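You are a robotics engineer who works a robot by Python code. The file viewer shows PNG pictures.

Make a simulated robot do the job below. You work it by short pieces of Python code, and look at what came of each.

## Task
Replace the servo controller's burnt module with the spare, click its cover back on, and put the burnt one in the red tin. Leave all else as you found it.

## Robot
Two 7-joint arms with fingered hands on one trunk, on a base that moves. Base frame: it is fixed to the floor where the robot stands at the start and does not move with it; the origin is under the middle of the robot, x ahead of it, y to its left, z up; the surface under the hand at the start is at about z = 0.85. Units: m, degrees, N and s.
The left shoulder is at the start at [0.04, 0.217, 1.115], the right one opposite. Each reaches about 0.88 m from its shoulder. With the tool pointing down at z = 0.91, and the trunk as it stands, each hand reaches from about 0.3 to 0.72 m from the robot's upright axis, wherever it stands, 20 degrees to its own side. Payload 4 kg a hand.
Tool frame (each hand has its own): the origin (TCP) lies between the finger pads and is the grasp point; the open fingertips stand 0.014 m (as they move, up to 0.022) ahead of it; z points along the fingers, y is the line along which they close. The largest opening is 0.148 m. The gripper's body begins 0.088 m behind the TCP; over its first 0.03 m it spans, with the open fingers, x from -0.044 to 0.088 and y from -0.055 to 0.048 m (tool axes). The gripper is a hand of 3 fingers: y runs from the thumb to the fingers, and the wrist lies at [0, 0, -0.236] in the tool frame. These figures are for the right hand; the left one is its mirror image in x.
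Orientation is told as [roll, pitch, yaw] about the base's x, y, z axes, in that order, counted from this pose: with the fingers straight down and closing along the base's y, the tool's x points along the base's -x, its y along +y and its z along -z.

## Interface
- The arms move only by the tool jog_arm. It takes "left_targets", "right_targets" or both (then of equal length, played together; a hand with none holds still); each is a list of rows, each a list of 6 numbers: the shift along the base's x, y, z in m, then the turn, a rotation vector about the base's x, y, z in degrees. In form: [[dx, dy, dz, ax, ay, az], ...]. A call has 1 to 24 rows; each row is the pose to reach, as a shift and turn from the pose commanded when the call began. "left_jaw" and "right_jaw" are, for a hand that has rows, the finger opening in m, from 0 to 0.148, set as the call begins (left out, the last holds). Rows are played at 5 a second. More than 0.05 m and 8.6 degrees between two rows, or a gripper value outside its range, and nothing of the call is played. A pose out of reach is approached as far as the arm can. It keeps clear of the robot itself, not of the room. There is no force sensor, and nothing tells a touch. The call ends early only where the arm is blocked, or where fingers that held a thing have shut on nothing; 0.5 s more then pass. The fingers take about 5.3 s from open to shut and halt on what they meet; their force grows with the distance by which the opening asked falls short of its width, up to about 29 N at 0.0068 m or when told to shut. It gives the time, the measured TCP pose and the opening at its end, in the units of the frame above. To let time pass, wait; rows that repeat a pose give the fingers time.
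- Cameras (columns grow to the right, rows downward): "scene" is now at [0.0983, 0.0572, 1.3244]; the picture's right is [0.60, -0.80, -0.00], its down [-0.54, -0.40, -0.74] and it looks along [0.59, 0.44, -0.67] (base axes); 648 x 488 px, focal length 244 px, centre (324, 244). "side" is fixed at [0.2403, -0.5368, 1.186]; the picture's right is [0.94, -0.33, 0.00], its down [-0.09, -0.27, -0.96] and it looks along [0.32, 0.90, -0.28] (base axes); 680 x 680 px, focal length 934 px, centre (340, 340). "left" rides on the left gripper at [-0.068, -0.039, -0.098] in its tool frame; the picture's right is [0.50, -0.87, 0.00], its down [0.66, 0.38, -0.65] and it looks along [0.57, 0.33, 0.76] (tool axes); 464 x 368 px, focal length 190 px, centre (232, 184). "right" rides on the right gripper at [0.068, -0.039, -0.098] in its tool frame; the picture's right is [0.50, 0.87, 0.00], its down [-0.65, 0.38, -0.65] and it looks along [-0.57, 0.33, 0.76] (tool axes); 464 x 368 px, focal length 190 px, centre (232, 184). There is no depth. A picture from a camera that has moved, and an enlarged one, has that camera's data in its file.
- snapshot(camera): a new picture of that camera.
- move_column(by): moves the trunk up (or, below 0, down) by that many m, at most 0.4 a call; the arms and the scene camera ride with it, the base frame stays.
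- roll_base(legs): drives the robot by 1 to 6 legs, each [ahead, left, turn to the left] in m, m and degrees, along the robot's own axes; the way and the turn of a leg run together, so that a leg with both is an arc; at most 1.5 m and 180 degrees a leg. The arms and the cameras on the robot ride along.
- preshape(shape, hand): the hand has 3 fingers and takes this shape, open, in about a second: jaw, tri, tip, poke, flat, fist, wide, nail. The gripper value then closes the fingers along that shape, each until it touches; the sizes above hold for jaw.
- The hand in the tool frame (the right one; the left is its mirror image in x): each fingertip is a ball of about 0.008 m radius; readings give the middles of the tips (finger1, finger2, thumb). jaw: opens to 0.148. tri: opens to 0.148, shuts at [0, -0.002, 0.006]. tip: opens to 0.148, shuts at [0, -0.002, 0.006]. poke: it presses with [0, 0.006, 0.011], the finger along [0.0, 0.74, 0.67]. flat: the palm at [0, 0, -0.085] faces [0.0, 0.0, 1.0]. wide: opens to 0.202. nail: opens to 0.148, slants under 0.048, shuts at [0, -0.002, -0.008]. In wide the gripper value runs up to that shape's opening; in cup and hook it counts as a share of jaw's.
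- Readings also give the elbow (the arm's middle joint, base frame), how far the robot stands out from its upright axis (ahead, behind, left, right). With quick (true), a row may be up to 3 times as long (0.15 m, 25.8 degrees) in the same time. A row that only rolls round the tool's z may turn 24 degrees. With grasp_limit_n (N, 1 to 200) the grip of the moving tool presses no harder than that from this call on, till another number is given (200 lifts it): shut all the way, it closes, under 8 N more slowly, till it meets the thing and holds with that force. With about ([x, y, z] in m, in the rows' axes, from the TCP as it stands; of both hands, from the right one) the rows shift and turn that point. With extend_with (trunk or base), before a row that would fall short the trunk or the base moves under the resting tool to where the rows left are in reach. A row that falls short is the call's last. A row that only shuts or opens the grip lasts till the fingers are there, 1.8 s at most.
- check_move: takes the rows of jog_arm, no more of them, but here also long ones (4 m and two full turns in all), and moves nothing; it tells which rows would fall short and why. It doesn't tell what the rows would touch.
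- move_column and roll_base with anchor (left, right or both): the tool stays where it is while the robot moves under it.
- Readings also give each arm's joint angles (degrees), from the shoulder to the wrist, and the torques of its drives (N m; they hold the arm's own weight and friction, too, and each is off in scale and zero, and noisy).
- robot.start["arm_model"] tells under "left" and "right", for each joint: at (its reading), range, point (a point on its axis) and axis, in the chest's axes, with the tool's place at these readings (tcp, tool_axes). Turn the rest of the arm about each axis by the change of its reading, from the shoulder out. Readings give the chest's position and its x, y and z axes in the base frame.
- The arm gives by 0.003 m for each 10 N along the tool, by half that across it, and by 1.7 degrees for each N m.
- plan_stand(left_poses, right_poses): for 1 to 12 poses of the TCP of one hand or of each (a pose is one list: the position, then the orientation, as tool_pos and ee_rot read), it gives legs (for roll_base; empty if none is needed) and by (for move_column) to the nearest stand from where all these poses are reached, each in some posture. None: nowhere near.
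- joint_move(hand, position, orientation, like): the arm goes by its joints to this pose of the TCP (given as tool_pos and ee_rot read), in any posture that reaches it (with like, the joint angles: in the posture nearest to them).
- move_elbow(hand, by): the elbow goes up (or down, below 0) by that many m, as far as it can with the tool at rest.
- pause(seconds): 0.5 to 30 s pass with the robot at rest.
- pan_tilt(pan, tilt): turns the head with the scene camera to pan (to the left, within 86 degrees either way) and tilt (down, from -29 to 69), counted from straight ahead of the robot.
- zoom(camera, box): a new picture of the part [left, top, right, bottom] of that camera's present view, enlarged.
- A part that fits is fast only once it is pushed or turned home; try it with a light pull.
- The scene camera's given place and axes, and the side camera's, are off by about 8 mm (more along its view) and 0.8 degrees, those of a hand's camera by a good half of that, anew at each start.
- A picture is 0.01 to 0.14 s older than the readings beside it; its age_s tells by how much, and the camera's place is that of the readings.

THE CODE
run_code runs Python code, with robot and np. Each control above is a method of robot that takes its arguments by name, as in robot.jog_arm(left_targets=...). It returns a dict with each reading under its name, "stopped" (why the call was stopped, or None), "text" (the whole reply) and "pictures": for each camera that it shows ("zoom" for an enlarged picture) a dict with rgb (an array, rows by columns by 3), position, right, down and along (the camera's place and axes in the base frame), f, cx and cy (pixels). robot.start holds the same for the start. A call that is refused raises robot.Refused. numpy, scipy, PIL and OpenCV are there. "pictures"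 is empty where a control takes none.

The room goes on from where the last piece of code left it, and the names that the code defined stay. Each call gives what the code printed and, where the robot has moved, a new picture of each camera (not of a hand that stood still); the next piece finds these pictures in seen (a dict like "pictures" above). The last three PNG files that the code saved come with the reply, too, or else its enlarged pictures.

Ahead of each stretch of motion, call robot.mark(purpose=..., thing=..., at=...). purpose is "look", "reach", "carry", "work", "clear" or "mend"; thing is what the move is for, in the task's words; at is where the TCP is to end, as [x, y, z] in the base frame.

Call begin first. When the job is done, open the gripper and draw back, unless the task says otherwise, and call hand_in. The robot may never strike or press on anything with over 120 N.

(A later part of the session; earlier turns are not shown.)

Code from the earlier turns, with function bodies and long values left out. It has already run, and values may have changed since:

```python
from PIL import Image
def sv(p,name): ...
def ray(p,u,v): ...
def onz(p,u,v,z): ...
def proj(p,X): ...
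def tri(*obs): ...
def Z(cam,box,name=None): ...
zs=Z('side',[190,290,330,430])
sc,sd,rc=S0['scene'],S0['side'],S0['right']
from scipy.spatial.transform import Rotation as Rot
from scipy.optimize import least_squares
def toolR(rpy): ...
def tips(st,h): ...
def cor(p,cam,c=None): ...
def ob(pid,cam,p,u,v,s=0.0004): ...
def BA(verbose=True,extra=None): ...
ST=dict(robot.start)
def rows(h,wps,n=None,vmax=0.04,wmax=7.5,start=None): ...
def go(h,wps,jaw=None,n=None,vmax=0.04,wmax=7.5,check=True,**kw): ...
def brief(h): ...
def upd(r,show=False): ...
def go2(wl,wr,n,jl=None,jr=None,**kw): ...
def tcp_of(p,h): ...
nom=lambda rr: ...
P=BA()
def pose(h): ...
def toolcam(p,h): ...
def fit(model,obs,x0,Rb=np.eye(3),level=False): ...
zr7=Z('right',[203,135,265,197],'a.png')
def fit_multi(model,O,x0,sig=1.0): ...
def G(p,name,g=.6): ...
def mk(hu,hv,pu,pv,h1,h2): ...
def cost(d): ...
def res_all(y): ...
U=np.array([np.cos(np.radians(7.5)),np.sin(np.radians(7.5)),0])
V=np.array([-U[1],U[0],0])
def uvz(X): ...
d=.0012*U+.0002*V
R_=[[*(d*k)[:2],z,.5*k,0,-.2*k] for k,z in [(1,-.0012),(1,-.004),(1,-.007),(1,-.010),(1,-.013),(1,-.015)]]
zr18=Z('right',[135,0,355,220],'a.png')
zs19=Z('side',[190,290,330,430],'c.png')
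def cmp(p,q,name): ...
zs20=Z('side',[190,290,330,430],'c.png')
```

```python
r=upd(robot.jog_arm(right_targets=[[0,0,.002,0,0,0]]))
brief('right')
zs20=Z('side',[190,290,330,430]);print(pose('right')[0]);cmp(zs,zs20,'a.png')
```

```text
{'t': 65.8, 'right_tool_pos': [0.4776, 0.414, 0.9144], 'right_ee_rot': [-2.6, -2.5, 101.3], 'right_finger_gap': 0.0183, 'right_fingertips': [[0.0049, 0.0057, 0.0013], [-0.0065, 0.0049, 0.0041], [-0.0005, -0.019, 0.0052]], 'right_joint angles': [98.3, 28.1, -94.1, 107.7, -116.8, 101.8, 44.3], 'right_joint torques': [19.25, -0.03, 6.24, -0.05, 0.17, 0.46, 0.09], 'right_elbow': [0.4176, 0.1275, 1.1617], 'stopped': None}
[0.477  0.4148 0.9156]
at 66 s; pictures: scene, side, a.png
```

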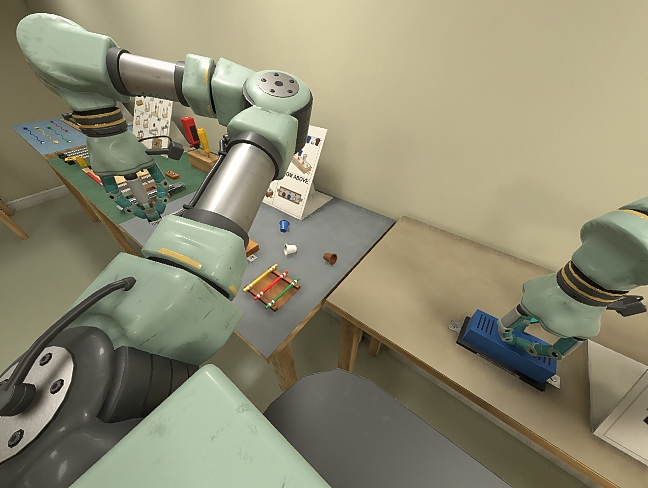

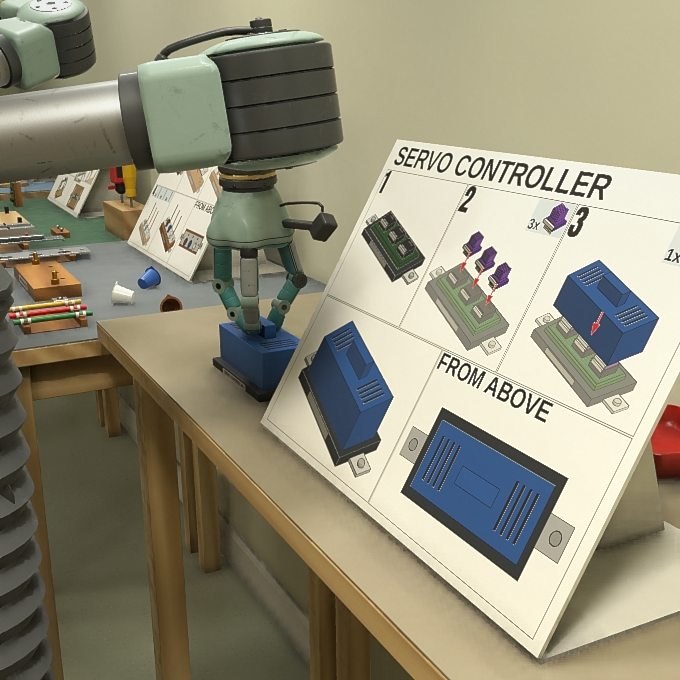

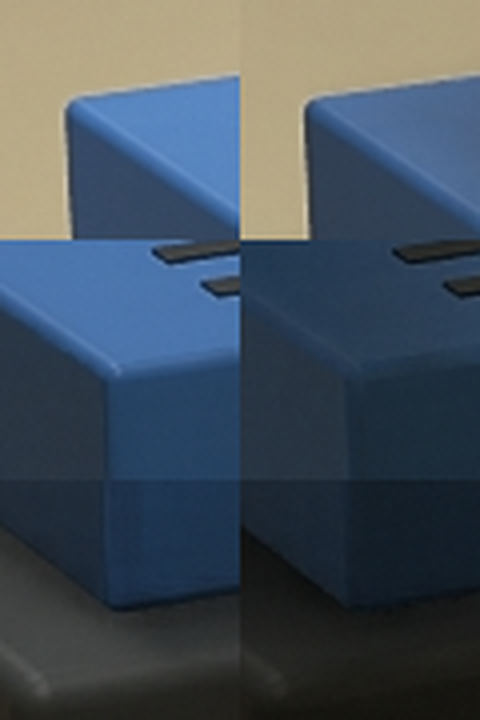

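```python
b0=cor(sc,'scene')
for z in [.9,.93,.96,.99]: print(z,[onz(b0,*uv,z)[:2] for uv in [(263,413),(305,375),(343,370),(372,383),(460,445),(510,487)]])
sn=robot.snapshot(camera='side')['pictures']['side'];a=cor(sn,'side')
for uv in [(8,275),(20,400),(48,640)]:
    o,d=ray(a,*uv);print('col',[o+d*(yy-o[1])/d[1] for yy in (.3,.43)])
b=cor(robot.snapshot(camera='scene')['pictures']['scene'],'scene')
print('back edge',[uvz(onz(b,*uv,.852)) for uv in [(403,216),(545,268)]],'front edge',[uvz(onz(b,*uv,.852)) for uv in [(326,298),(570,470)]])
print('board',uvz(P['bTL']),uvz(P['bBL']),uvz(P['bBR']),'fin',uvz(onz(cor(sd,'side'),664.5,529.7,.855)),'tin',uvz(np.array([.76,.085,0])))
AM=robot.start['arm_model']
def FK(h,q):
    m=AM[h];R=np.eye(3);t=np.zeros(3);pts=[]
    for i in range(7):
        p=np.array(m['point'][i]);ax=np.array(m['axis'][i]);ax=ax/np.linalg.norm(ax);pts.append(R@p+t)
        Ri=Rot.from_rotvec(ax*np.radians(q[i]-m['at'][i])).as_matrix();t=t+R@(p-Ri@p);R=R@Ri
    return R@np.array(m['tcp'])+t,R@np.array(m['tool_axes']).T,np.array(pts)
def chest(st):
    Rz=Rot.from_euler('z',st[2],degrees=True).as_matrix();return np.array([st[0],st[1],1.115+st[3]])+Rz@[.005,.002,0],Rz
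def IK(h,q0,st,pos,rpy,j3=None):
    c,Rz=chest(st);pt=Rz.T@(np.array(pos)-c);Rt=Rz.T@toolR(rpy);rg=np.array(AM[h]['range']);q0=np.clip(np.array(q0,float),rg[:,0]+1.1,rg[:,1]-1.1)
    def res(q):
        p,R,_=FK(h,q);r=np.r_[(p-pt)*1000,Rot.from_matrix(R@Rt.T).as_rotvec(degrees=True)*3,(q-q0)*.02]
        return r if j3 is None else np.r_[r,(q[2]-j3)*.5]
    s=least_squares(res,q0,bounds=(rg[:,0]+1,rg[:,1]-1));return s.x,np.linalg.norm(s.fun[:6]),FK(h,s.x)[2]@Rz.T+c
BP=np.array([P['bBL']+(P['bTL']-P['bBL'])*i+(P['bBR']-P['bBL'])*j for i in np.linspace(0,1,16) for j in np.linspace(0,1,43)])
def clear(pts):
    out=[]
    for i,j in [(1,3),(3,5),(5,6)]:
        S=pts[i]+np.linspace(0,1,20)[:,None]*(pts[j]-pts[i]);out.append(np.linalg.norm(S[:,None]-BP[None],axis=2).min())
    return np.array(out)
ql=ST['left_joint angles']
for st in [(.11,0,-45,.21),(.11,0,-60,.21),(.10,.1,-60,.21),(.085,.2,-60,.21),(.085,.2,-75,.21),(.125,-.1,-45,.21),(.125,-.1,-60,.21),(.14,-.2,-50,.21),(.15,-.3,-45,.21)]:
    for j3 in [90,115,140]:
        q,er,pts=IK('left',ql,st,[.765,.085,.885],[0,0,-60],j3)
        print(st,j3,q.round(0),round(er,1),'elbow',uvz(pts[3]).round(3),clear(pts).round(3))
```

```text
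0.9 [array([0.1249, 0.1914]), array([0.2015, 0.1768]), array([0.2451, 0.1323]), array([0.2567, 0.085 ]), array([ 0.2609, -0.0467]), array([ 0.2559, -0.1063])]
0.93 [array([0.1228, 0.182 ]), array([0.1939, 0.1684]), array([0.2345, 0.1271]), array([0.2452, 0.0832]), array([ 0.2491, -0.0391]), array([ 0.2445, -0.0944])]
0.96 [array([0.1207, 0.1726]), array([0.1863, 0.16  ]), array([0.2238, 0.1219]), array([0.2337, 0.0813]), array([ 0.2373, -0.0315]), array([ 0.233 , -0.0826])]
0.99 [array([0.1186, 0.1631]), array([0.1788, 0.1516]), array([0.2131, 0.1167]), array([0.2222, 0.0795]), array([ 0.2254, -0.0239]), array([ 0.2216, -0.0707])]
col [array([0.2303, 0.3   , 1.0141]), array([0.2281, 0.43  , 0.9878])]
col [array([0.2279, 0.3   , 0.8998]), array([0.2253, 0.43  , 0.8558])]
col [array([0.2272, 0.3   , 0.6521]), array([0.2246, 0.43  , 0.5698])]
back edge [array([0.8455, 0.688 , 0.852 ]), array([0.8512, 0.2958, 0.852 ])] front edge [array([0.4259, 0.6915, 0.852 ]), array([0.4029, 0.2403, 0.852 ])]
board [0.625  0.2174 1.1143] [0.4737 0.2142 0.8565] [ 0.4747 -0.2046  0.8576] fin [ 0.6541 -0.1227  0.855 ] tin [ 0.7646 -0.0149  0.    ]
(0.11, 0, -45, 0.21) 90 [ 60.   0.  90.  85.  86. 106. 135.] 0.0 elbow [ 0.524 -0.147  1.146] [0.103 0.02  0.144]
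(0.11, 0, -45, 0.21) 115 [ 78.   4. 115.  85.  79.  78. 139.] 0.0 elbow [ 0.563 -0.161  1.24 ] [0.14  0.077 0.144]
(0.11, 0, -45, 0.21) 140 [ 94.  16. 140.  85.  66.  47. 149.] 0.0 elbow [ 0.612 -0.115  1.329] [0.214 0.118 0.144]
(0.11, 0, -60, 0.21) 90 [ 46.  14.  90.  92.  88. 127. 123.] 0.0 elbow [ 0.53  -0.154  1.086] [0.068 0.003 0.144]
(0.11, 0, -60, 0.21) 115 [ 72.  20. 115.  92.  83.  87. 126.] 0.0 elbow [ 0.582 -0.202  1.211] [0.105 0.067 0.144]
(0.11, 0, -60, 0.21) 140 [ 98.  38. 140.  92.  71.  41. 137.] 0.0 elbow [ 0.651 -0.134  1.344] [0.227 0.13  0.144]
(0.1, 0.1, -60, 0.21) 90 [ 56.   7.  90.  88.  87. 113. 139.] 0.0 elbow [ 0.509 -0.116  1.125] [0.106 0.011 0.144]
(0.1, 0.1, -60, 0.21) 115 [ 76.  11. 115.  88.  80.  80. 143.] 0.0 elbow [ 0.548 -0.145  1.231] [0.14  0.069 0.144]
(0.1, 0.1, -60, 0.21) 140 [ 95.  25. 140.  88.  68.  45. 153.] 0.0 elbow [ 0.61  -0.102  1.334] [0.219 0.119 0.144]
(0.085, 0.2, -60, 0.21) 90 [ 62.   3.  90.  75.  85. 102. 159.] 0.0 elbow [ 0.495 -0.047  1.16 ] [0.136 0.026 0.144]
(0.085, 0.2, -60, 0.21) 115 [ 78.   6. 115.  75.  74.  76. 163.] 0.0 elbow [ 0.523 -0.065  1.242] [0.164 0.069 0.144]
(0.085, 0.2, -60, 0.21) 140 [ 90.  15. 136.  76.  61.  54. 171.] 1.2 elbow [ 0.564 -0.045  1.308] [0.203 0.101 0.143]
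(0.085, 0.2, -75, 0.21) 90 [ 50.  16.  90.  84.  89. 119. 146.] 0.0 elbow [ 0.495 -0.068  1.107] [0.109 0.002 0.144]
(0.085, 0.2, -75, 0.21) 115 [ 73.  21. 115.  84.  80.  84. 150.] 0.0 elbow [ 0.528 -0.114  1.22 ] [0.144 0.061 0.144]
(0.085, 0.2, -75, 0.21) 140 [ 96.  37. 140.  84.  63.  45. 163.] 0.0 elbow [ 0.598 -0.075  1.333] [0.22  0.116 0.144]
(0.125, -0.1, -45, 0.21) 90 [ 54.   9.  90.  89.  87. 116. 120.] 0.0 elbow [ 0.552 -0.19   1.116] [0.065 0.007 0.144]
(0.125, -0.1, -45, 0.21) 115 [ 75.  14. 115.  89.  81.  82. 123.] 0.0 elbow [ 0.601 -0.211  1.227] [0.115 0.081 0.144]
(0.125, -0.1, -45, 0.21) 140 [ 96.  29. 140.  89.  68.  44. 134.] 0.0 elbow [ 0.649 -0.147  1.336] [0.22  0.128 0.144]
(0.125, -0.1, -60, 0.21) 90 [ 30.  22.  90.  93.  90. 145. 109.] 0.0 elbow [ 0.542 -0.159  1.044] [0.036 0.007 0.144]
(0.125, -0.1, -60, 0.21) 115 [ 63.  29. 115.  93.  85.  97. 112.] 0.0 elbow [ 0.614 -0.241  1.177] [0.074 0.054 0.144]
(0.125, -0.1, -60, 0.21) 140 [107.  55. 139.  93.  65.  32. 129.] 0.1 elbow [ 0.687 -0.126  1.364] [0.241 0.138 0.144]
(0.14, -0.2, -50, 0.21) 90 [ 35.  24.  90.  87.  92. 136. 106.] 0.0 elbow [ 0.564 -0.195  1.063] [0.027 0.008 0.144]
(0.14, -0.2, -50, 0.21) 115 [ 65.  30. 115.  87.  83.  93. 108.] 0.0 elbow [ 0.637 -0.251  1.19 ] [0.09  0.071 0.144]
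(0.14, -0.2, -50, 0.21) 140 [102.  52. 139.  87.  61.  38. 126.] 0.0 elbow [ 0.682 -0.15   1.35 ] [0.23  0.137 0.144]
(0.15, -0.3, -45, 0.21) 90 [ 31.  32.  90.  76.  99. 133. 107.] 0.0 elbow [ 0.57  -0.206  1.073] [0.027 0.005 0.144]
(0.15, -0.3, -45, 0.21) 115 [ 61.  37. 115.  76.  82.  94. 106.] 0.0 elbow [ 0.642 -0.256  1.185] [0.09  0.071 0.144]
(0.15, -0.3, -45, 0.21) 140 [ 98.  57. 139.  76.  52.  44. 126.] 0.0 elbow [ 0.669 -0.169  1.331] [0.215 0.133 0.144]
at 66 s; pictures: none, as the robot has not moved
```

```python
full=dict(cor(zr7,'right'),f=189.8,cx=232,cy=184);print('floor seen free:',[onz(full,*uv,0)[:2] for uv in [(250,0),(360,0),(464,0),(464,150)]])
Rz=Rot.from_euler('z',7.7,degrees=True).as_matrix();park=np.array([-.0015,.4321,0])+Rz@[.33,-.24,1.02];print(park)
robot.mark(purpose="clear",thing="servo controller's cover",at=[float(v) for v in park])
r=upd(robot.jog_arm(right_targets=[[0,0,-.0015,0,0,0]]*4,right_jaw=0.045))
brief('right');assert ST['right_finger_gap']>.032
r=go('right',[([.474,.414,.955],[-1.5,-1.5,100]),([.42,.36,1.01],[0,0,92]),(park,[0,0,70])],n=14)
brief('right')
zs21=Z('side',[190,290,330,430],'b.png');cmp(zs,zs21,'a.png');Z('scene',[445,295,575,400],'c.png');
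```

```text
floor seen free: [array([ 0.4373, -0.2695]), array([ 0.0321, -0.5028]), array([-0.3491, -0.7223]), array([-1.1965, -0.3794])]
[0.3577 0.2385 1.02  ]
{'t': 67.3, 'right_tool_pos': [0.4764, 0.4141, 0.9172], 'right_ee_rot': [-2.6, -2.5, 101.2], 'right_finger_gap': 0.0452, 'right_fingertips': [[0.0244, 0.014, 0.0049], [-0.0255, 0.0156, 0.0059], [0.0, -0.0303, 0.0056]], 'right_joint angles': [98.4, 28.1, -94.0, 107.7, -116.7, 101.9, 44.2], 'right_joint torques': [16.71, -0.68, 4.63, -0.07, 0.05, 0.14, 0.07], 'right_elbow': [0.4192, 0.1238, 1.1642], 'stopped': None}
{'t': 71.6, 'right_tool_pos': [0.3576, 0.2387, 1.0193], 'right_ee_rot': [-0.3, -0.2, 69.8], 'right_finger_gap': 0.0453, 'right_fingertips': [[0.0279, 0.015, 0.0069], [-0.0255, 0.0156, 0.0059], [0.0, -0.0303, 0.0056]], 'right_joint angles': [113.2, 56.6, -85.8, 133.8, -106.0, 120.6, 66.1], 'right_joint torques': [10.9, -3.82, 4.12, -1.22, 0.11, -0.08, 0.15], 'right_elbow': [0.3142, -0.0316, 1.2082], 'stopped': None}
at 72 s; pictures: scene, right, side, b.png, a.png, c.png
```

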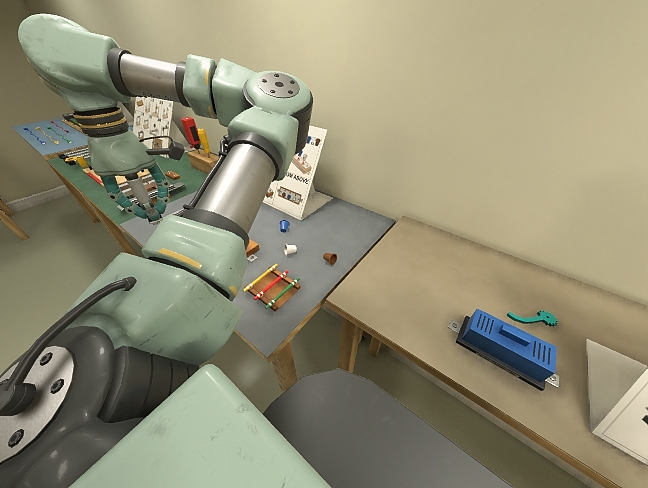

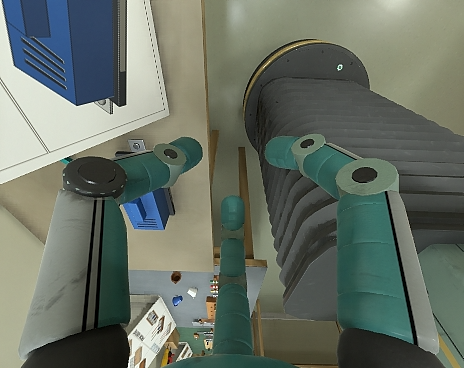

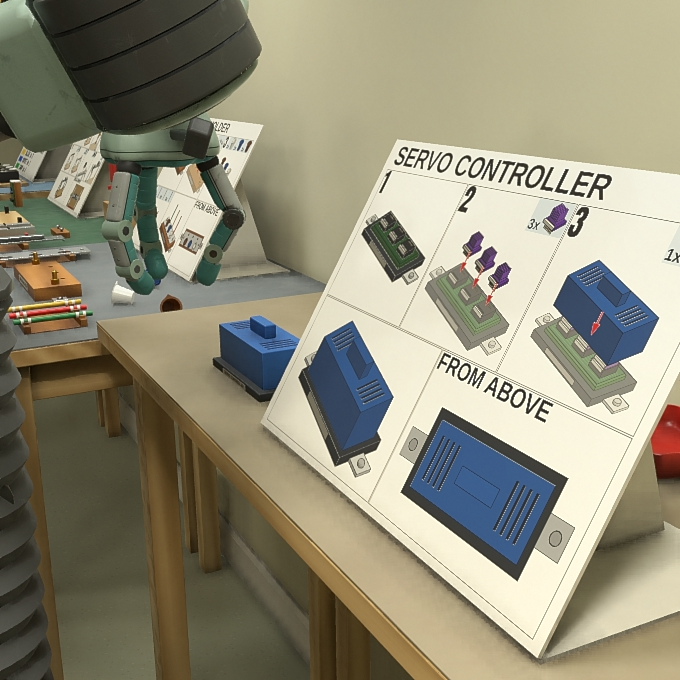

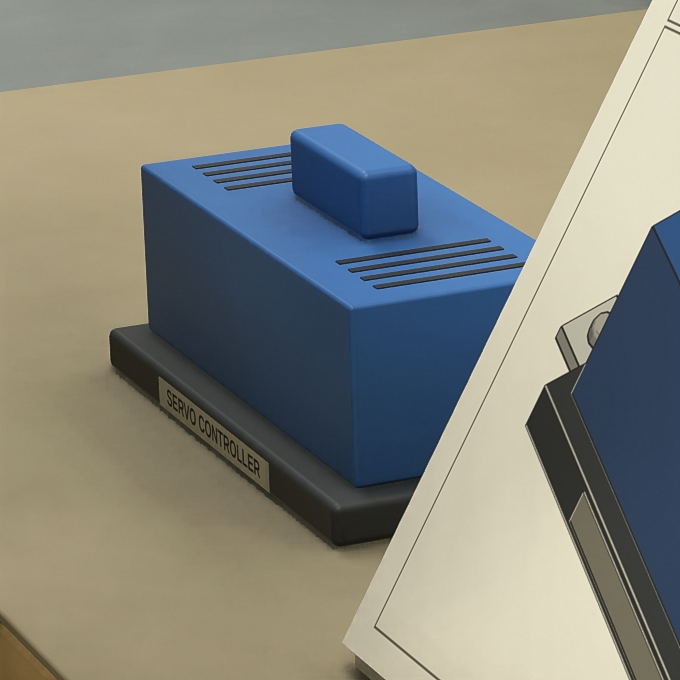

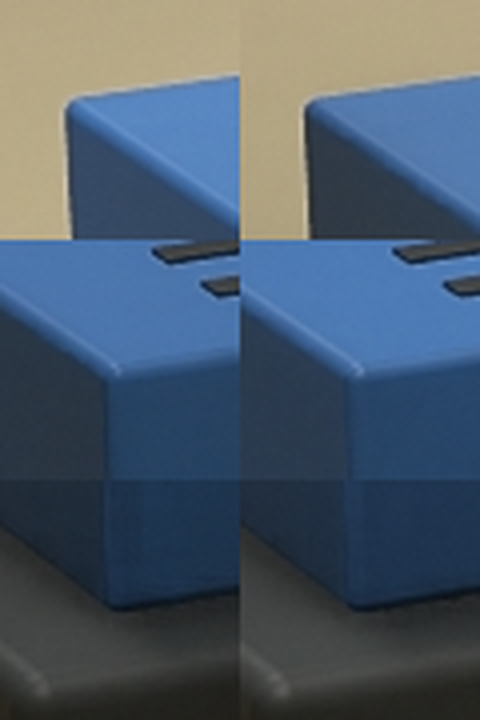

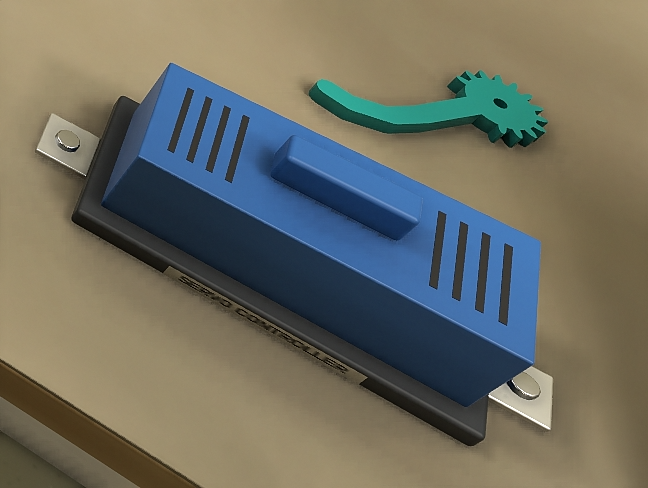

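```python
def leg(A,B):
    th=np.radians(B[2]-A[2]);h=np.radians(A[2])+th/2;d=np.array(B[:2])-np.array(A[:2]);k=1/np.sinc(th/2/np.pi)
    return [round(float(k*(d[0]*np.cos(h)+d[1]*np.sin(h))),4),round(float(k*(-d[0]*np.sin(h)+d[1]*np.cos(h))),4),round(B[2]-A[2],2)]
A=ST['robot x, y, heading'];Mid=(0.05,0.2,-23.5);E=(0.118,-0.03,-55.)
L=[leg(A,Mid),leg(Mid,E)];print(A,L,ST['trunk travel left (down, up)'])
robot.mark(purpose="carry",thing="burnt module",at=[0.765,0.085,0.885])
r=upd(robot.move_column(by=0.21));brief('left')
assert ST['left_tool_pos'][2]>1.24
r=upd(robot.roll_base(legs=L),True)
```

```text
[-0.0014, 0.4321, 7.7] [[0.0838, -0.2256, -31.2], [0.2007, -0.1368, -31.5]] [-0.285, 0.221]
{'t': 74.8, 'left_tool_pos': [0.1311, 1.0266, 1.2599], 'left_ee_rot': [-0.3, 0.2, -7.6], 'left_finger_gap': 0.0158, 'left_fingertips': [[-0.0112, 0.0068, 0.0045], [0.0135, 0.0096, 0.0051], [0.0007, -0.0127, 0.0052]], 'left_joint angles': [106.9, 16.8, 67.3, 108.9, 24.2, 125.6, 79.4], 'left_joint torques': [14.89, -1.56, -6.8, -2.4, 0.03, -0.05, -0.05], 'left_elbow': [0.3137, 0.8264, 1.4351], 'stopped': None}
t: 79.2
left_tool_pos: [0.7042, 0.1271, 1.2611]
left_ee_rot: [-0.2, 0.2, -70.2]
left_finger_gap: 0.0158
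left_shape: jaw
left_fingertips: [[-0.0112, 0.0068, 0.0045], [0.0135, 0.0096, 0.0051], [0.0007, -0.0127, 0.0052]]
left_joint angles: [107.1, 16.8, 67.2, 109.0, 24.1, 125.6, 79.3]
left_joint torques: [13.95, -2.41, -6.55, -2.44, 0.11, 0.1, 0.03]
left_elbow: [0.6122, -0.1284, 1.4355]
right_tool_pos: [0.1096, -0.4372, 1.2296]
right_ee_rot: [-0.2, 0.0, 7.3]
right_finger_gap: 0.0454
right_shape: jaw
right_fingertips: [[0.0279, 0.015, 0.0069], [-0.0255, 0.0156, 0.0059], [0.0, -0.0303, 0.0056]]
right_joint angles: [113.1, 56.6, -85.4, 134.0, -105.9, 120.9, 66.0]
right_joint torques: [11.24, -3.36, 3.5, -1.6, -0.12, -0.02, 0.03]
right_elbow: [-0.1529, -0.5254, 1.4175]
trunk travel left (down, up): [-0.495, 0.011]
robot x, y, heading: [0.1179, -0.0313, -54.9]
stands out: [0.442, 0.276, 0.625, 0.569]
chest position: [0.1202, -0.0348, 1.3241]
chest axes: [[0.5749, -0.8182, -0.003], [0.8182, 0.5749, -0.0008], [0.0023, -0.002, 1.0]]
head pan, tilt: [36.9, 42.2]
at 79 s; pictures: scene, right, left, side
```

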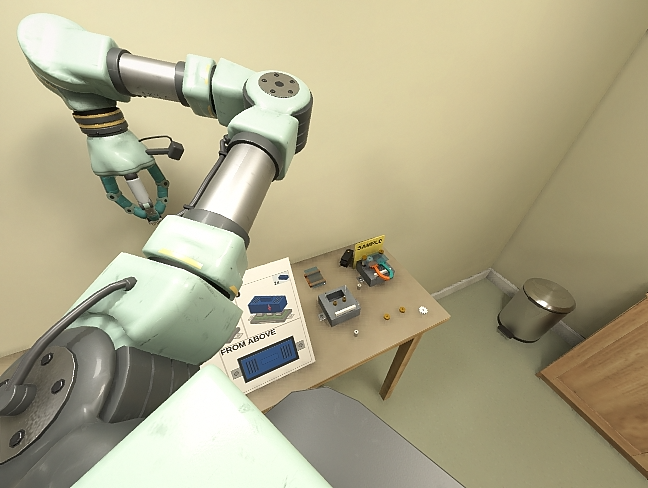

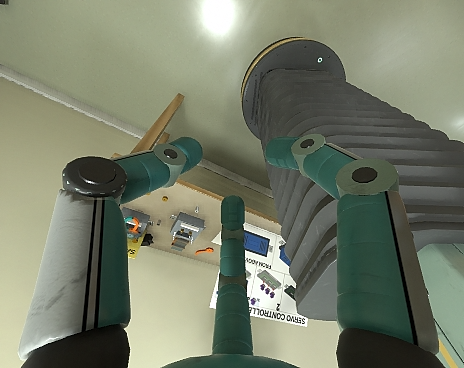

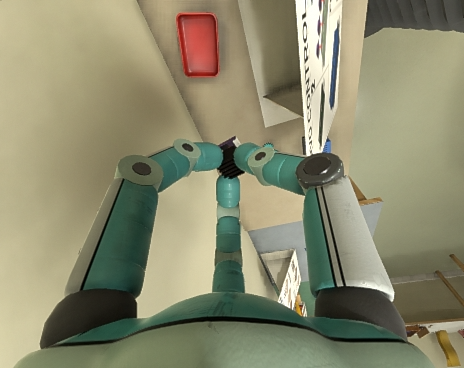

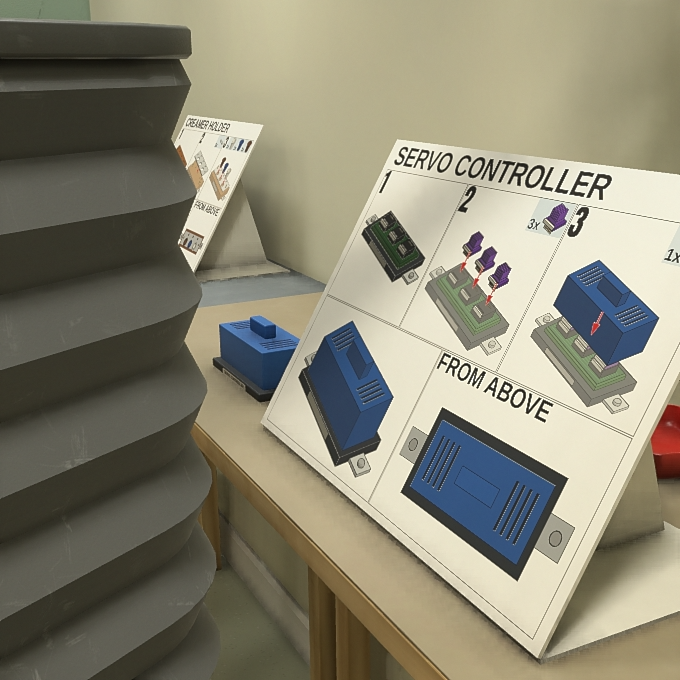

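```python
zl20=Z('left',[150,0,250,95],'a.png');Z('left',[110,0,370,260],'b.png')
q=cor(seen['left'],'left')
print('rim',[onz(q,*uv,.875) for uv in [(176,12),(217,12),(219,76),(184,77)]])
print('table back edge',[uvz(onz(q,*uv,.852)) for uv in [(138,0),(200,130)]])
print('board top',[uvz(onz(q,*uv,1.116)) for uv in [(296,0),(305,150)]])
print('stand back',[uvz(onz(q,*uv,.855)) for uv in [(239,0),(266,125)]])
ql=ST['left_joint angles'];st_=(.1179,-.0313,-54.9,.21)
for z in [1.26,1.2,1.15,1.1,1.0,.885]:
    for j3 in [70,100,125,135,143]:
        q_,er,pts=IK('left',ql,st_,[.765,.09,z],[0,0,-65],j3)
        print(z,j3,q_.round(0),round(er,1),'elbow',uvz(pts[3]).round(3),clear(pts).round(3))
```

```text
rim [array([0.7883, 0.023 , 0.875 ]), array([0.7115, 0.0365, 0.875 ]), array([0.7314, 0.1427, 0.875 ]), array([0.8104, 0.1307, 0.875 ])]
table back edge [array([ 0.8504, -0.1193,  0.852 ]), array([0.845 , 0.1623, 0.852 ])]
board top [array([ 0.6267, -0.0345,  1.116 ]), array([0.6282, 0.1346, 1.116 ])]
stand back [array([ 0.6647, -0.0607,  0.855 ]), array([0.6625, 0.2037, 0.855 ])]
1.26 70 [104.  17.  70.  96.  27. 131.  95.] 0.0 elbow [ 0.592 -0.212  1.421] [0.3   0.308 0.356]
1.26 100 [136.  14. 100.  96.  21.  82. 140.] 0.0 elbow [ 0.538 -0.144  1.575] [0.367 0.407 0.356]
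1.26 125 [156.  20. 118.  96.  -4.  66. 171.] 0.4 elbow [ 0.525 -0.04   1.627] [0.369 0.407 0.357]
1.26 135 [157.  21. 118.  96.  -4.  66. 171.] 0.9 elbow [ 0.526 -0.039  1.626] [0.369 0.408 0.357]
1.26 143 [157.  21. 119.  96.  -5.  66. 171.] 1.3 elbow [ 0.526 -0.039  1.626] [0.369 0.408 0.357]
1.2 70 [ 91.  18.  70. 101.  31. 141.  85.] 0.0 elbow [ 0.605 -0.216  1.342] [0.228 0.228 0.303]
1.2 100 [127.  15. 100. 101.  34.  79. 132.] 0.0 elbow [ 0.562 -0.172  1.529] [0.357 0.352 0.303]
1.2 125 [152.  24. 120. 101.   3.  54. 171.] 0.2 elbow [ 0.552 -0.048  1.605] [0.368 0.352 0.303]
1.2 135 [152.  24. 120. 101.   3.  55. 171.] 0.6 elbow [ 0.552 -0.047  1.605] [0.368 0.352 0.303]
1.2 143 [152.  24. 120. 101.   3.  55. 171.] 1.0 elbow [ 0.552 -0.047  1.605] [0.368 0.352 0.303]
1.15 70 [ 78.  19.  70. 103.  30. 155.  75.] 0.0 elbow [ 0.608 -0.206  1.27 ] [0.156 0.156 0.26 ]
1.15 100 [116.  16. 100. 103.  44.  81. 124.] 0.0 elbow [ 0.581 -0.195  1.476] [0.334 0.307 0.26 ]
1.15 125 [148.  28. 123. 103.   9.  46. 171.] 0.1 elbow [ 0.576 -0.05   1.583] [0.364 0.307 0.26 ]
1.15 135 [148.  28. 123. 103.   9.  46. 171.] 0.5 elbow [ 0.576 -0.05   1.583] [0.364 0.307 0.26 ]
1.15 143 [148.  28. 123. 103.   9.  46. 171.] 0.8 elbow [ 0.576 -0.05   1.583] [0.364 0.307 0.26 ]
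1.1 70 [ 68.  19.  72. 104.  32. 163.  70.] 0.2 elbow [ 0.599 -0.195  1.213] [0.101 0.101 0.22 ]
1.1 100 [105.  17. 100. 104.  53.  87. 117.] 0.0 elbow [ 0.594 -0.214  1.41 ] [0.291 0.26  0.22 ]
1.1 125 [140.  30. 124. 104.  23.  41. 162.] 0.0 elbow [ 0.6   -0.073  1.549] [0.354 0.264 0.22 ]
1.1 135 [144.  32. 127. 104.  14.  38. 171.] 0.3 elbow [ 0.602 -0.049  1.555] [0.355 0.264 0.22 ]
1.1 143 [144.  32. 127. 104.  14.  38. 171.] 0.6 elbow [ 0.602 -0.049  1.555] [0.355 0.264 0.22 ]
1.0 70 [ 52.  16.  76. 102.  52. 163.  82.] 0.5 elbow [ 0.566 -0.164  1.121] [0.054 0.034 0.159]
1.0 100 [ 81.  15. 100. 102.  68. 102. 109.] 0.0 elbow [ 0.592 -0.224  1.266] [0.156 0.143 0.159]
1.0 125 [113.  28. 125. 102.  60.  50. 131.] 0.0 elbow [ 0.63  -0.152  1.432] [0.298 0.188 0.159]
1.0 135 [127.  38. 134. 102.  38.  30. 155.] 0.0 elbow [ 0.645 -0.073  1.477] [0.32  0.188 0.159]
1.0 143 [133.  42. 137. 102.  21.  24. 171.] 0.2 elbow [ 0.648 -0.041  1.485] [0.323 0.188 0.159]
0.885 70 [ 28.  15.  70.  92.  91. 153. 115.] 0.0 elbow [ 0.515 -0.079  1.029] [0.053 0.007 0.145]
0.885 100 [ 58.  13. 100.  92.  86. 109. 117.] 0.0 elbow [ 0.558 -0.192  1.139] [0.07  0.018 0.145]
0.885 125 [ 83.  23. 125.  92.  80.  69. 121.] 0.0 elbow [ 0.618 -0.192  1.269] [0.154 0.105 0.145]
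0.885 135 [ 93.  30. 135.  92.  75.  51. 125.] 0.0 elbow [ 0.644 -0.16   1.32 ] [0.205 0.125 0.145]
0.885 143 [100.  37. 143.  92.  68.  37. 132.] 0.0 elbow [ 0.662 -0.119  1.354] [0.235 0.134 0.145]
at 79 s; pictures: a.png, b.png
```

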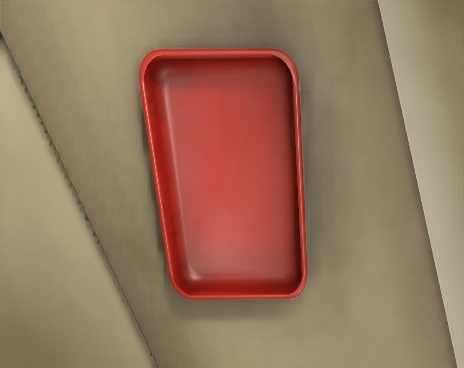

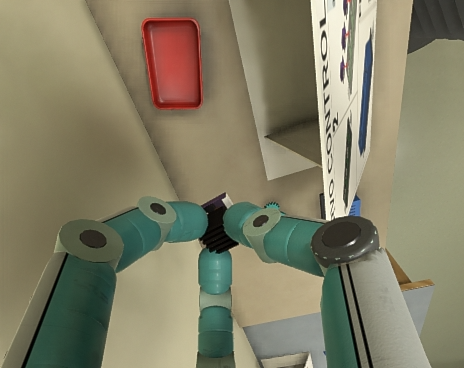

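```python
def sim(h,q,st,p0,e0,p1,e1,n=20,show=False):
    q=np.array(q,float)
    for k in range(1,n+1):
        s=k/n;p=np.array(p0)*(1-s)+np.array(p1)*s;q,er,pts=IK(h,q,st,p,np.array(e0)*(1-s)+np.array(e1)*s)
        if show and k%4==0: print(p.round(3),q.round(0),round(er,1),'elbow',uvz(pts[3]).round(3),clear(pts).round(3))
    return q
print(sim('right',[111.3,29.6,-88.9,111,-107,115.1,44.2],(-.0015,.4321,7.7,0),[.429,.39,1.029],[0,0,97.6],[.482,.416,.909],[.3,.1,96]).round(0),'actual [98 25 -95.5 103 -116 105 46]')
print(sim('left',[90.7,-15.1,81.6,94.7,46.9,122,65.9],(0,0,0,0),[.485,.413,.926],[0,0,-82],[.211,.573,1.051],[0,0,-15]).round(0),'actual [107 17 67 109 24 126 80]')
q1=sim('left',ql,st_,ST['left_tool_pos'],[0,0,-70],[.753,.083,1.14],[0,0,-72],8,True)
q2=sim('left',q1,st_,[.753,.083,1.14],[0,0,-72],[.753,.083,.882],[0,0,-72],20,True)
for z0,j3 in [(1.14,120),(1.08,125)]:
    q3,er,pts=IK('left',q1,st_,[.753,.083,z0],[0,0,-72],j3);print('raised',q3.round(0),pts[3])
    q4=sim('left',q3,st_,[.753,.083,z0],[0,0,-72],[.753,.083,.882],[0,0,-72],20,True)
```

```text
[  98.   25.  -96.  101. -116.  105.   45.] actual [98 25 -95.5 103 -116 105 46]
[107.  17.  68. 109.  25. 125.  81.] actual [107 17 67 109 24 126 80]
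[0.729 0.105 1.201] [ 96.  16.  73. 109.  34. 127.  81.] 0.0 elbow [ 0.595 -0.224  1.374] [0.26  0.261 0.288]
[0.753 0.083 1.14 ] [ 86.  15.  78. 107.  43. 130.  85.] 0.0 elbow [ 0.592 -0.231  1.311] [0.201 0.201 0.244]
[0.753 0.083 1.088] [ 78.  14.  82. 107.  50. 131.  86.] 0.0 elbow [ 0.587 -0.228  1.262] [0.154 0.153 0.203]
[0.753 0.083 1.037] [ 70.  13.  85. 106.  58. 132.  88.] 0.0 elbow [ 0.577 -0.22   1.212] [0.11  0.107 0.167]
[0.753 0.083 0.985] [ 62.  12.  87. 104.  67. 132.  92.] 0.0 elbow [ 0.562 -0.207  1.162] [0.08  0.064 0.141]
[0.753 0.083 0.934] [ 53.  11.  88. 100.  76. 132.  99.] 0.0 elbow [ 0.543 -0.187  1.116] [0.072 0.021 0.132]
[0.753 0.083 0.882] [ 45.  10.  88.  95.  88. 128. 108.] 0.0 elbow [ 0.523 -0.163  1.078] [0.07  0.007 0.132]
raised [141.  23. 119. 107.  25.  48. 150.] [ 0.5803 -0.0197  1.5698]
[0.753 0.083 1.088] [137.  28. 124. 107.  31.  39. 149.] 0.0 elbow [ 0.599 -0.089  1.543] [0.353 0.247 0.203]
[0.753 0.083 1.037] [133.  34. 130. 106.  36.  31. 149.] 0.0 elbow [ 0.625 -0.079  1.51 ] [0.338 0.206 0.167]
[0.753 0.083 0.985] [127.  40. 137. 104.  39.  24. 149.] 0.0 elbow [ 0.648 -0.068  1.473] [0.317 0.169 0.141]
[0.753 0.083 0.934] [120.  45. 145. 100.  42.  19. 149.] 0.0 elbow [ 0.667 -0.057  1.43 ] [0.29  0.143 0.132]
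[0.753 0.083 0.882] [103.  39. 146.  95.  69.  30. 125.] 0.0 elbow [ 0.665 -0.109  1.365] [0.244 0.124 0.132]
raised [135.  28. 124. 107.  35.  40. 145.] [ 0.6103 -0.0186  1.5333]
[0.753 0.083 1.04 ] [131.  32. 129. 107.  39.  34. 145.] 0.0 elbow [ 0.622 -0.09   1.509] [0.338 0.208 0.169]
[0.753 0.083 1.001] [127.  37. 134. 105.  43.  28. 144.] 0.0 elbow [ 0.64  -0.081  1.482] [0.323 0.179 0.148]
[0.753 0.083 0.961] [123.  41. 140. 103.  46.  23. 144.] 0.0 elbow [ 0.656 -0.072  1.451] [0.304 0.155 0.135]
[0.753 0.083 0.922] [117.  44. 146.  99.  49.  20. 143.] 0.0 elbow [ 0.669 -0.065  1.418] [0.282 0.139 0.132]
[0.753 0.083 0.882] [103.  39. 146.  95.  69.  30. 125.] 0.0 elbow [ 0.665 -0.109  1.365] [0.244 0.124 0.132]
at 79 s; pictures: none, as the robot has not moved
```

```python
TT=[.760,.083];yw=-72
q1=sim('left',ql,st_,ST['left_tool_pos'],[0,0,-70],[*TT,1.14],[0,0,yw],8)
z1=IK('left',q1,st_,[*TT,1.14],[0,0,yw])[2][3][2]
best=None
for j3 in [98,102,106,110]:
    q3,er,pts=IK('left',q1,st_,[*TT,1.14],[0,0,yw],j3);q4=sim('left',q3,st_,[*TT,1.14],[0,0,yw],[*TT,.88],[0,0,yw],12)
    cl=clear(IK('left',q4,st_,[*TT,.88],[0,0,yw])[2]);print(j3,round(pts[3][2]-z1,3),q4.round(0),cl)
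    if best is None and cl.min()>.118: best=float(pts[3][2]-z1)
print(best);assert best
r=go('left',[([.745,.095,1.22],[0,0,yw]),([*TT,1.14],[0,0,yw])],n=8);brief('left')
r=upd(robot.move_elbow(hand='left',by=round(best,3)));brief('left')
q4=sim('left',ST['left_joint angles'],st_,ST['left_tool_pos'],[0,0,yw],[*TT,.88],[0,0,yw],20,True)
```

```text
98 0.14 [ 79.  19. 122.  93.  82.  75. 113.] [0.1328 0.0879 0.1389]
102 0.165 [ 84.  23. 127.  93.  81.  65. 115.] [0.1612 0.1032 0.1389]
106 0.19 [ 90.  27. 133.  93.  78.  55. 117.] [0.1912 0.1152 0.1389]
110 0.212 [ 96.  33. 140.  93.  74.  43. 121.] [0.2199 0.1237 0.1389]
0.21179852631051155
{'t': 81.7, 'left_tool_pos': [0.7609, 0.0831, 1.1391], 'left_ee_rot': [0.0, 0.0, -72.3], 'left_finger_gap': 0.0158, 'left_fingertips': [[-0.0112, 0.0068, 0.0045], [0.0135, 0.0096, 0.0051], [0.0007, -0.0127, 0.0052]], 'left_joint angles': [86.0, 15.9, 77.1, 105.1, 42.0, 131.8, 83.9], 'left_joint torques': [16.58, 2.2, -6.89, 0.52, 0.16, -0.1, -0.1], 'left_elbow': [0.6191, -0.1476, 1.3041], 'stopped': None}
{'t': 83.7, 'left_tool_pos': [0.7604, 0.0828, 1.1394], 'left_ee_rot': [0.0, 0.0, -72.3], 'left_finger_gap': 0.0158, 'left_fingertips': [[-0.0112, 0.0068, 0.0045], [0.0135, 0.0096, 0.0051], [0.0007, -0.0127, 0.0052]], 'left_joint angles': [127.8, 18.1, 109.2, 105.2, 39.6, 64.0, 129.1], 'left_joint torques': [13.65, -6.31, -4.87, -3.12, 0.14, 0.03, -0.07], 'left_elbow': [0.5885, -0.0809, 1.523], 'stopped': None}
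[0.76  0.083 1.088] [122.  21. 115. 105.  48.  58. 128.] 0.0 elbow [ 0.596 -0.161  1.493] [0.338 0.251 0.207]
[0.76  0.083 1.036] [117.  25. 121. 105.  56.  53. 125.] 0.0 elbow [ 0.615 -0.159  1.46 ] [0.318 0.209 0.172]
[0.76  0.083 0.984] [111.  28. 127. 102.  63.  48. 123.] 0.0 elbow [ 0.632 -0.155  1.423] [0.292 0.174 0.148]
[0.76  0.083 0.932] [104.  31. 134.  98.  69.  45. 122.] 0.0 elbow [ 0.645 -0.149  1.382] [0.26  0.147 0.139]
[0.76  0.083 0.88 ] [ 96.  33. 140.  93.  74.  42. 121.] 0.0 elbow [ 0.652 -0.144  1.338] [0.222 0.124 0.139]
at 84 s; pictures: scene, left, side
```

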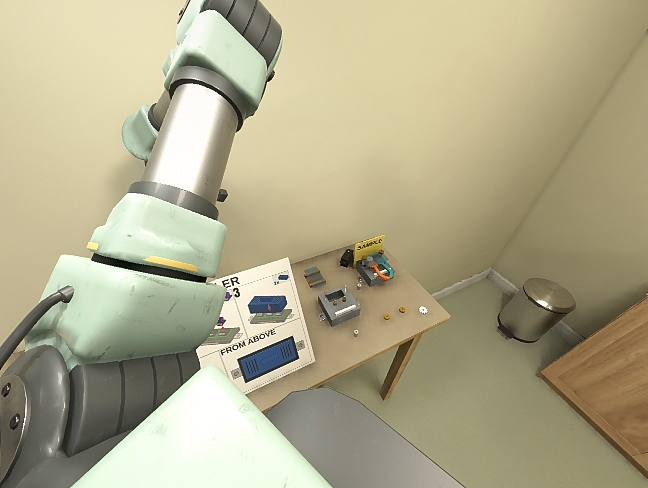

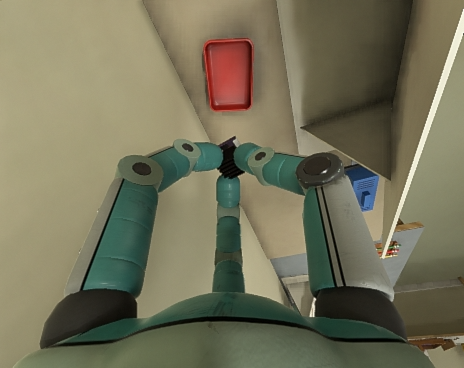

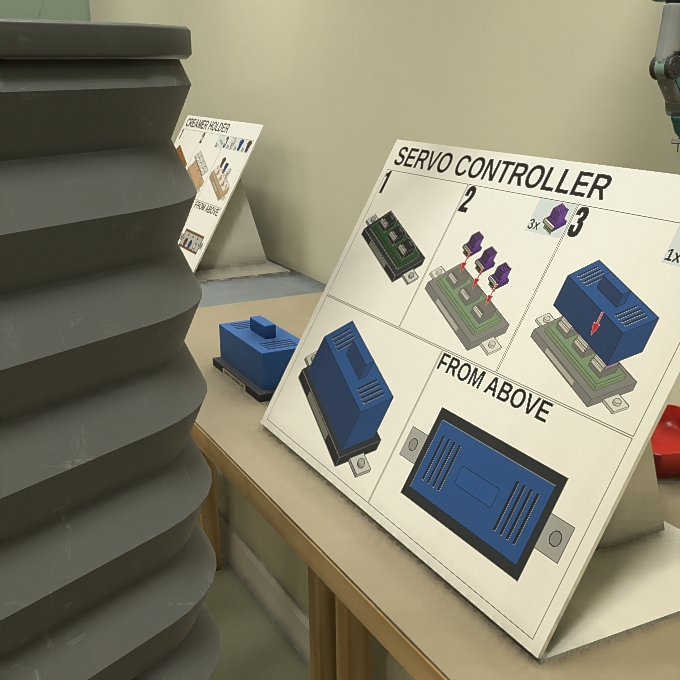

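```python
q=cor(seen['left'],'left');Q=[onz(q,*uv,.875) for uv in [(201,39),(254,37),(252,110),(211,111)]];print(np.mean(Q,0))
r=go('left',[([*TT,.95],[0,0,yw])],n=9);brief('left')
c_,Rz=chest(st_);pts=FK('left',ST['left_joint angles'])[2]@Rz.T+c_;print(clear(pts),ST['chest position'])
q4=sim('left',ST['left_joint angles'],st_,ST['left_tool_pos'],[0,0,yw],[*TT,.88],[0,0,yw],8,True)
zl21=Z('left',[135,20,335,200],'a.png');zs22=Z('side',[560,370,680,490],'b.png')
```

```text
[0.7621 0.0839 0.875 ]
{'t': 86.2, 'left_tool_pos': [0.7599, 0.084, 0.9523], 'left_ee_rot': [0.0, 0.2, -72.0], 'left_finger_gap': 0.0158, 'left_fingertips': [[-0.0112, 0.0068, 0.0045], [0.0135, 0.0096, 0.0051], [0.0007, -0.0127, 0.0052]], 'left_joint angles': [108.4, 30.4, 130.6, 100.8, 66.5, 45.4, 121.6], 'left_joint torques': [14.71, -2.97, -4.34, -1.09, 0.22, -0.08, -0.06], 'left_elbow': [0.6549, -0.063, 1.4033], 'stopped': None}
[0.2778 0.159  0.1405] [0.1207, -0.0356, 1.3228]
[0.76  0.084 0.916] [102.  32. 136.  97.  70.  43. 121.] 0.0 elbow [ 0.648 -0.146  1.37 ] [0.25  0.14  0.139]
[0.76  0.083 0.88 ] [ 97.  33. 140.  93.  74.  42. 121.] 0.0 elbow [ 0.653 -0.142  1.339] [0.223 0.124 0.139]
at 86 s; pictures: scene, left, side, a.png, b.png
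```

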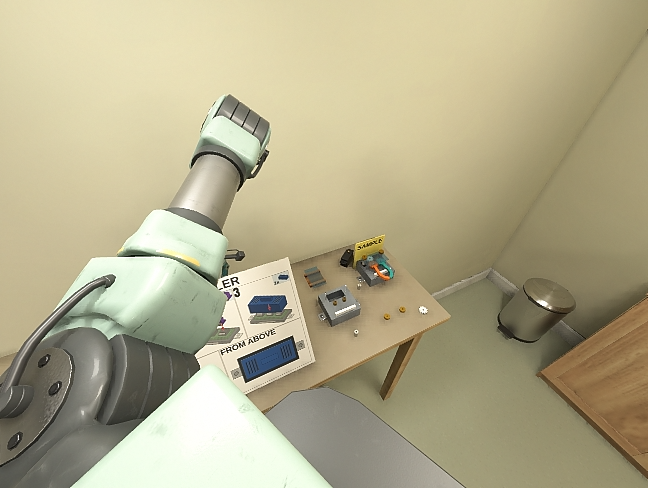

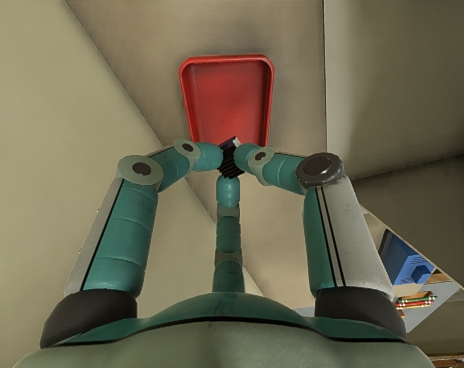

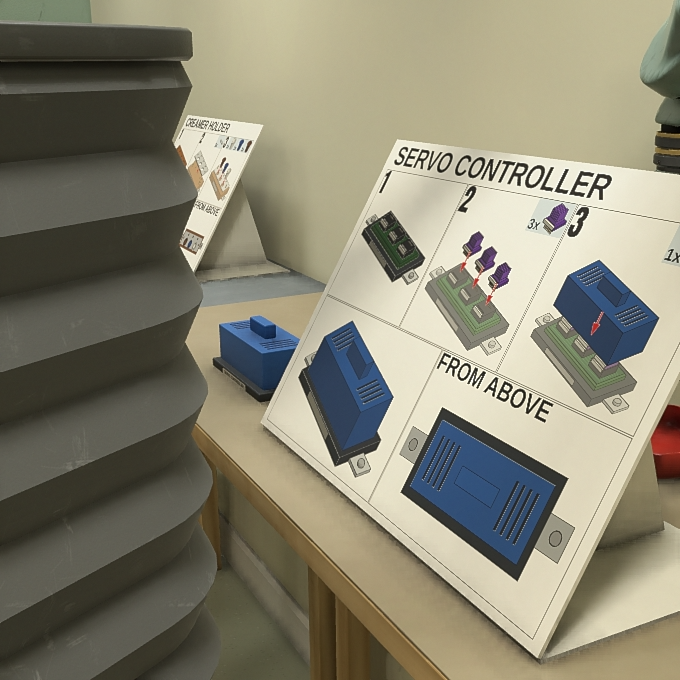

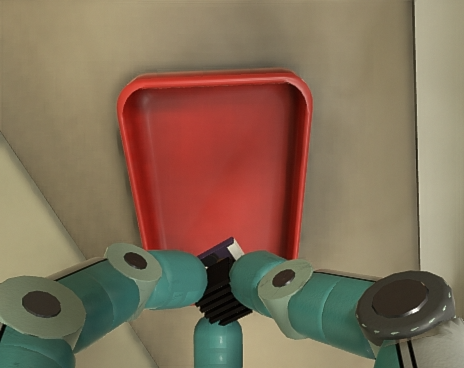

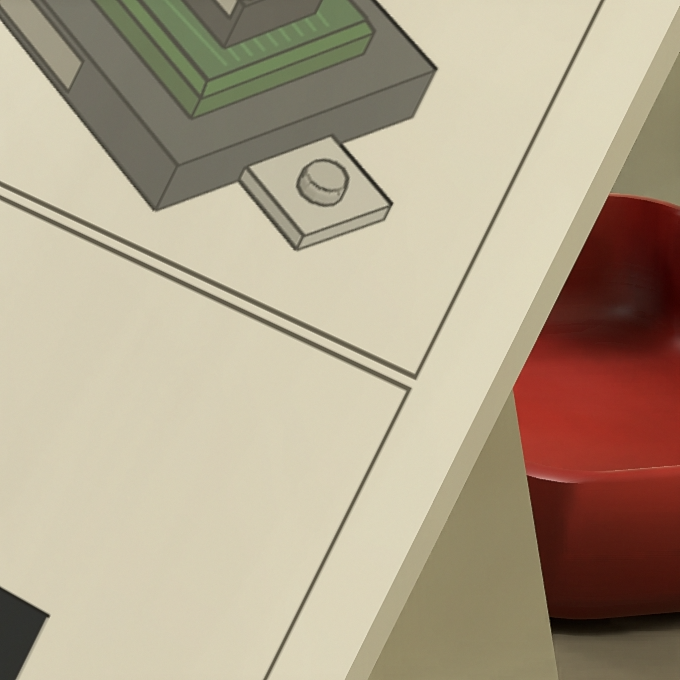

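```python
q=cor(zl21,'left');print([uvz(onz(q,*uv,.875)) for uv in [(124,150),(309,150),(215,72)]],uvz(np.array([*TT,0])))
r=go('left',[([.7612,.0835,.882],[0,0,yw])],n=7);brief('left')
zl22=Z('left',[135,40,335,220],'a.png');zs23=Z('side',[590,385,680,475],'b.png');print(tcp_of(zl22,'left'))
```

```text
[array([ 0.7949, -0.0546,  0.875 ]), array([ 0.7199, -0.0284,  0.875 ]), array([ 0.7484, -0.0679,  0.875 ])] [ 0.7643 -0.0169  0.    ]
{'t': 88.2, 'left_tool_pos': [0.7595, 0.0814, 0.8844], 'left_ee_rot': [0.2, -0.1, -71.9], 'left_finger_gap': 0.0158, 'left_fingertips': [[-0.0112, 0.0068, 0.0045], [0.0135, 0.0096, 0.0051], [0.0007, -0.0127, 0.0052]], 'left_joint angles': [94.3, 29.9, 135.7, 94.5, 77.2, 48.9, 117.2], 'left_joint torques': [14.73, -0.48, -4.58, -0.37, 0.2, -0.09, -0.08], 'left_elbow': [0.658, -0.0762, 1.3267], 'stopped': None}
(array([0.7601, 0.0831, 0.882 ]), array([  0.2253,  -0.0808, -71.9955]))
at 88 s; pictures: scene, left, side, a.png, b.png
```

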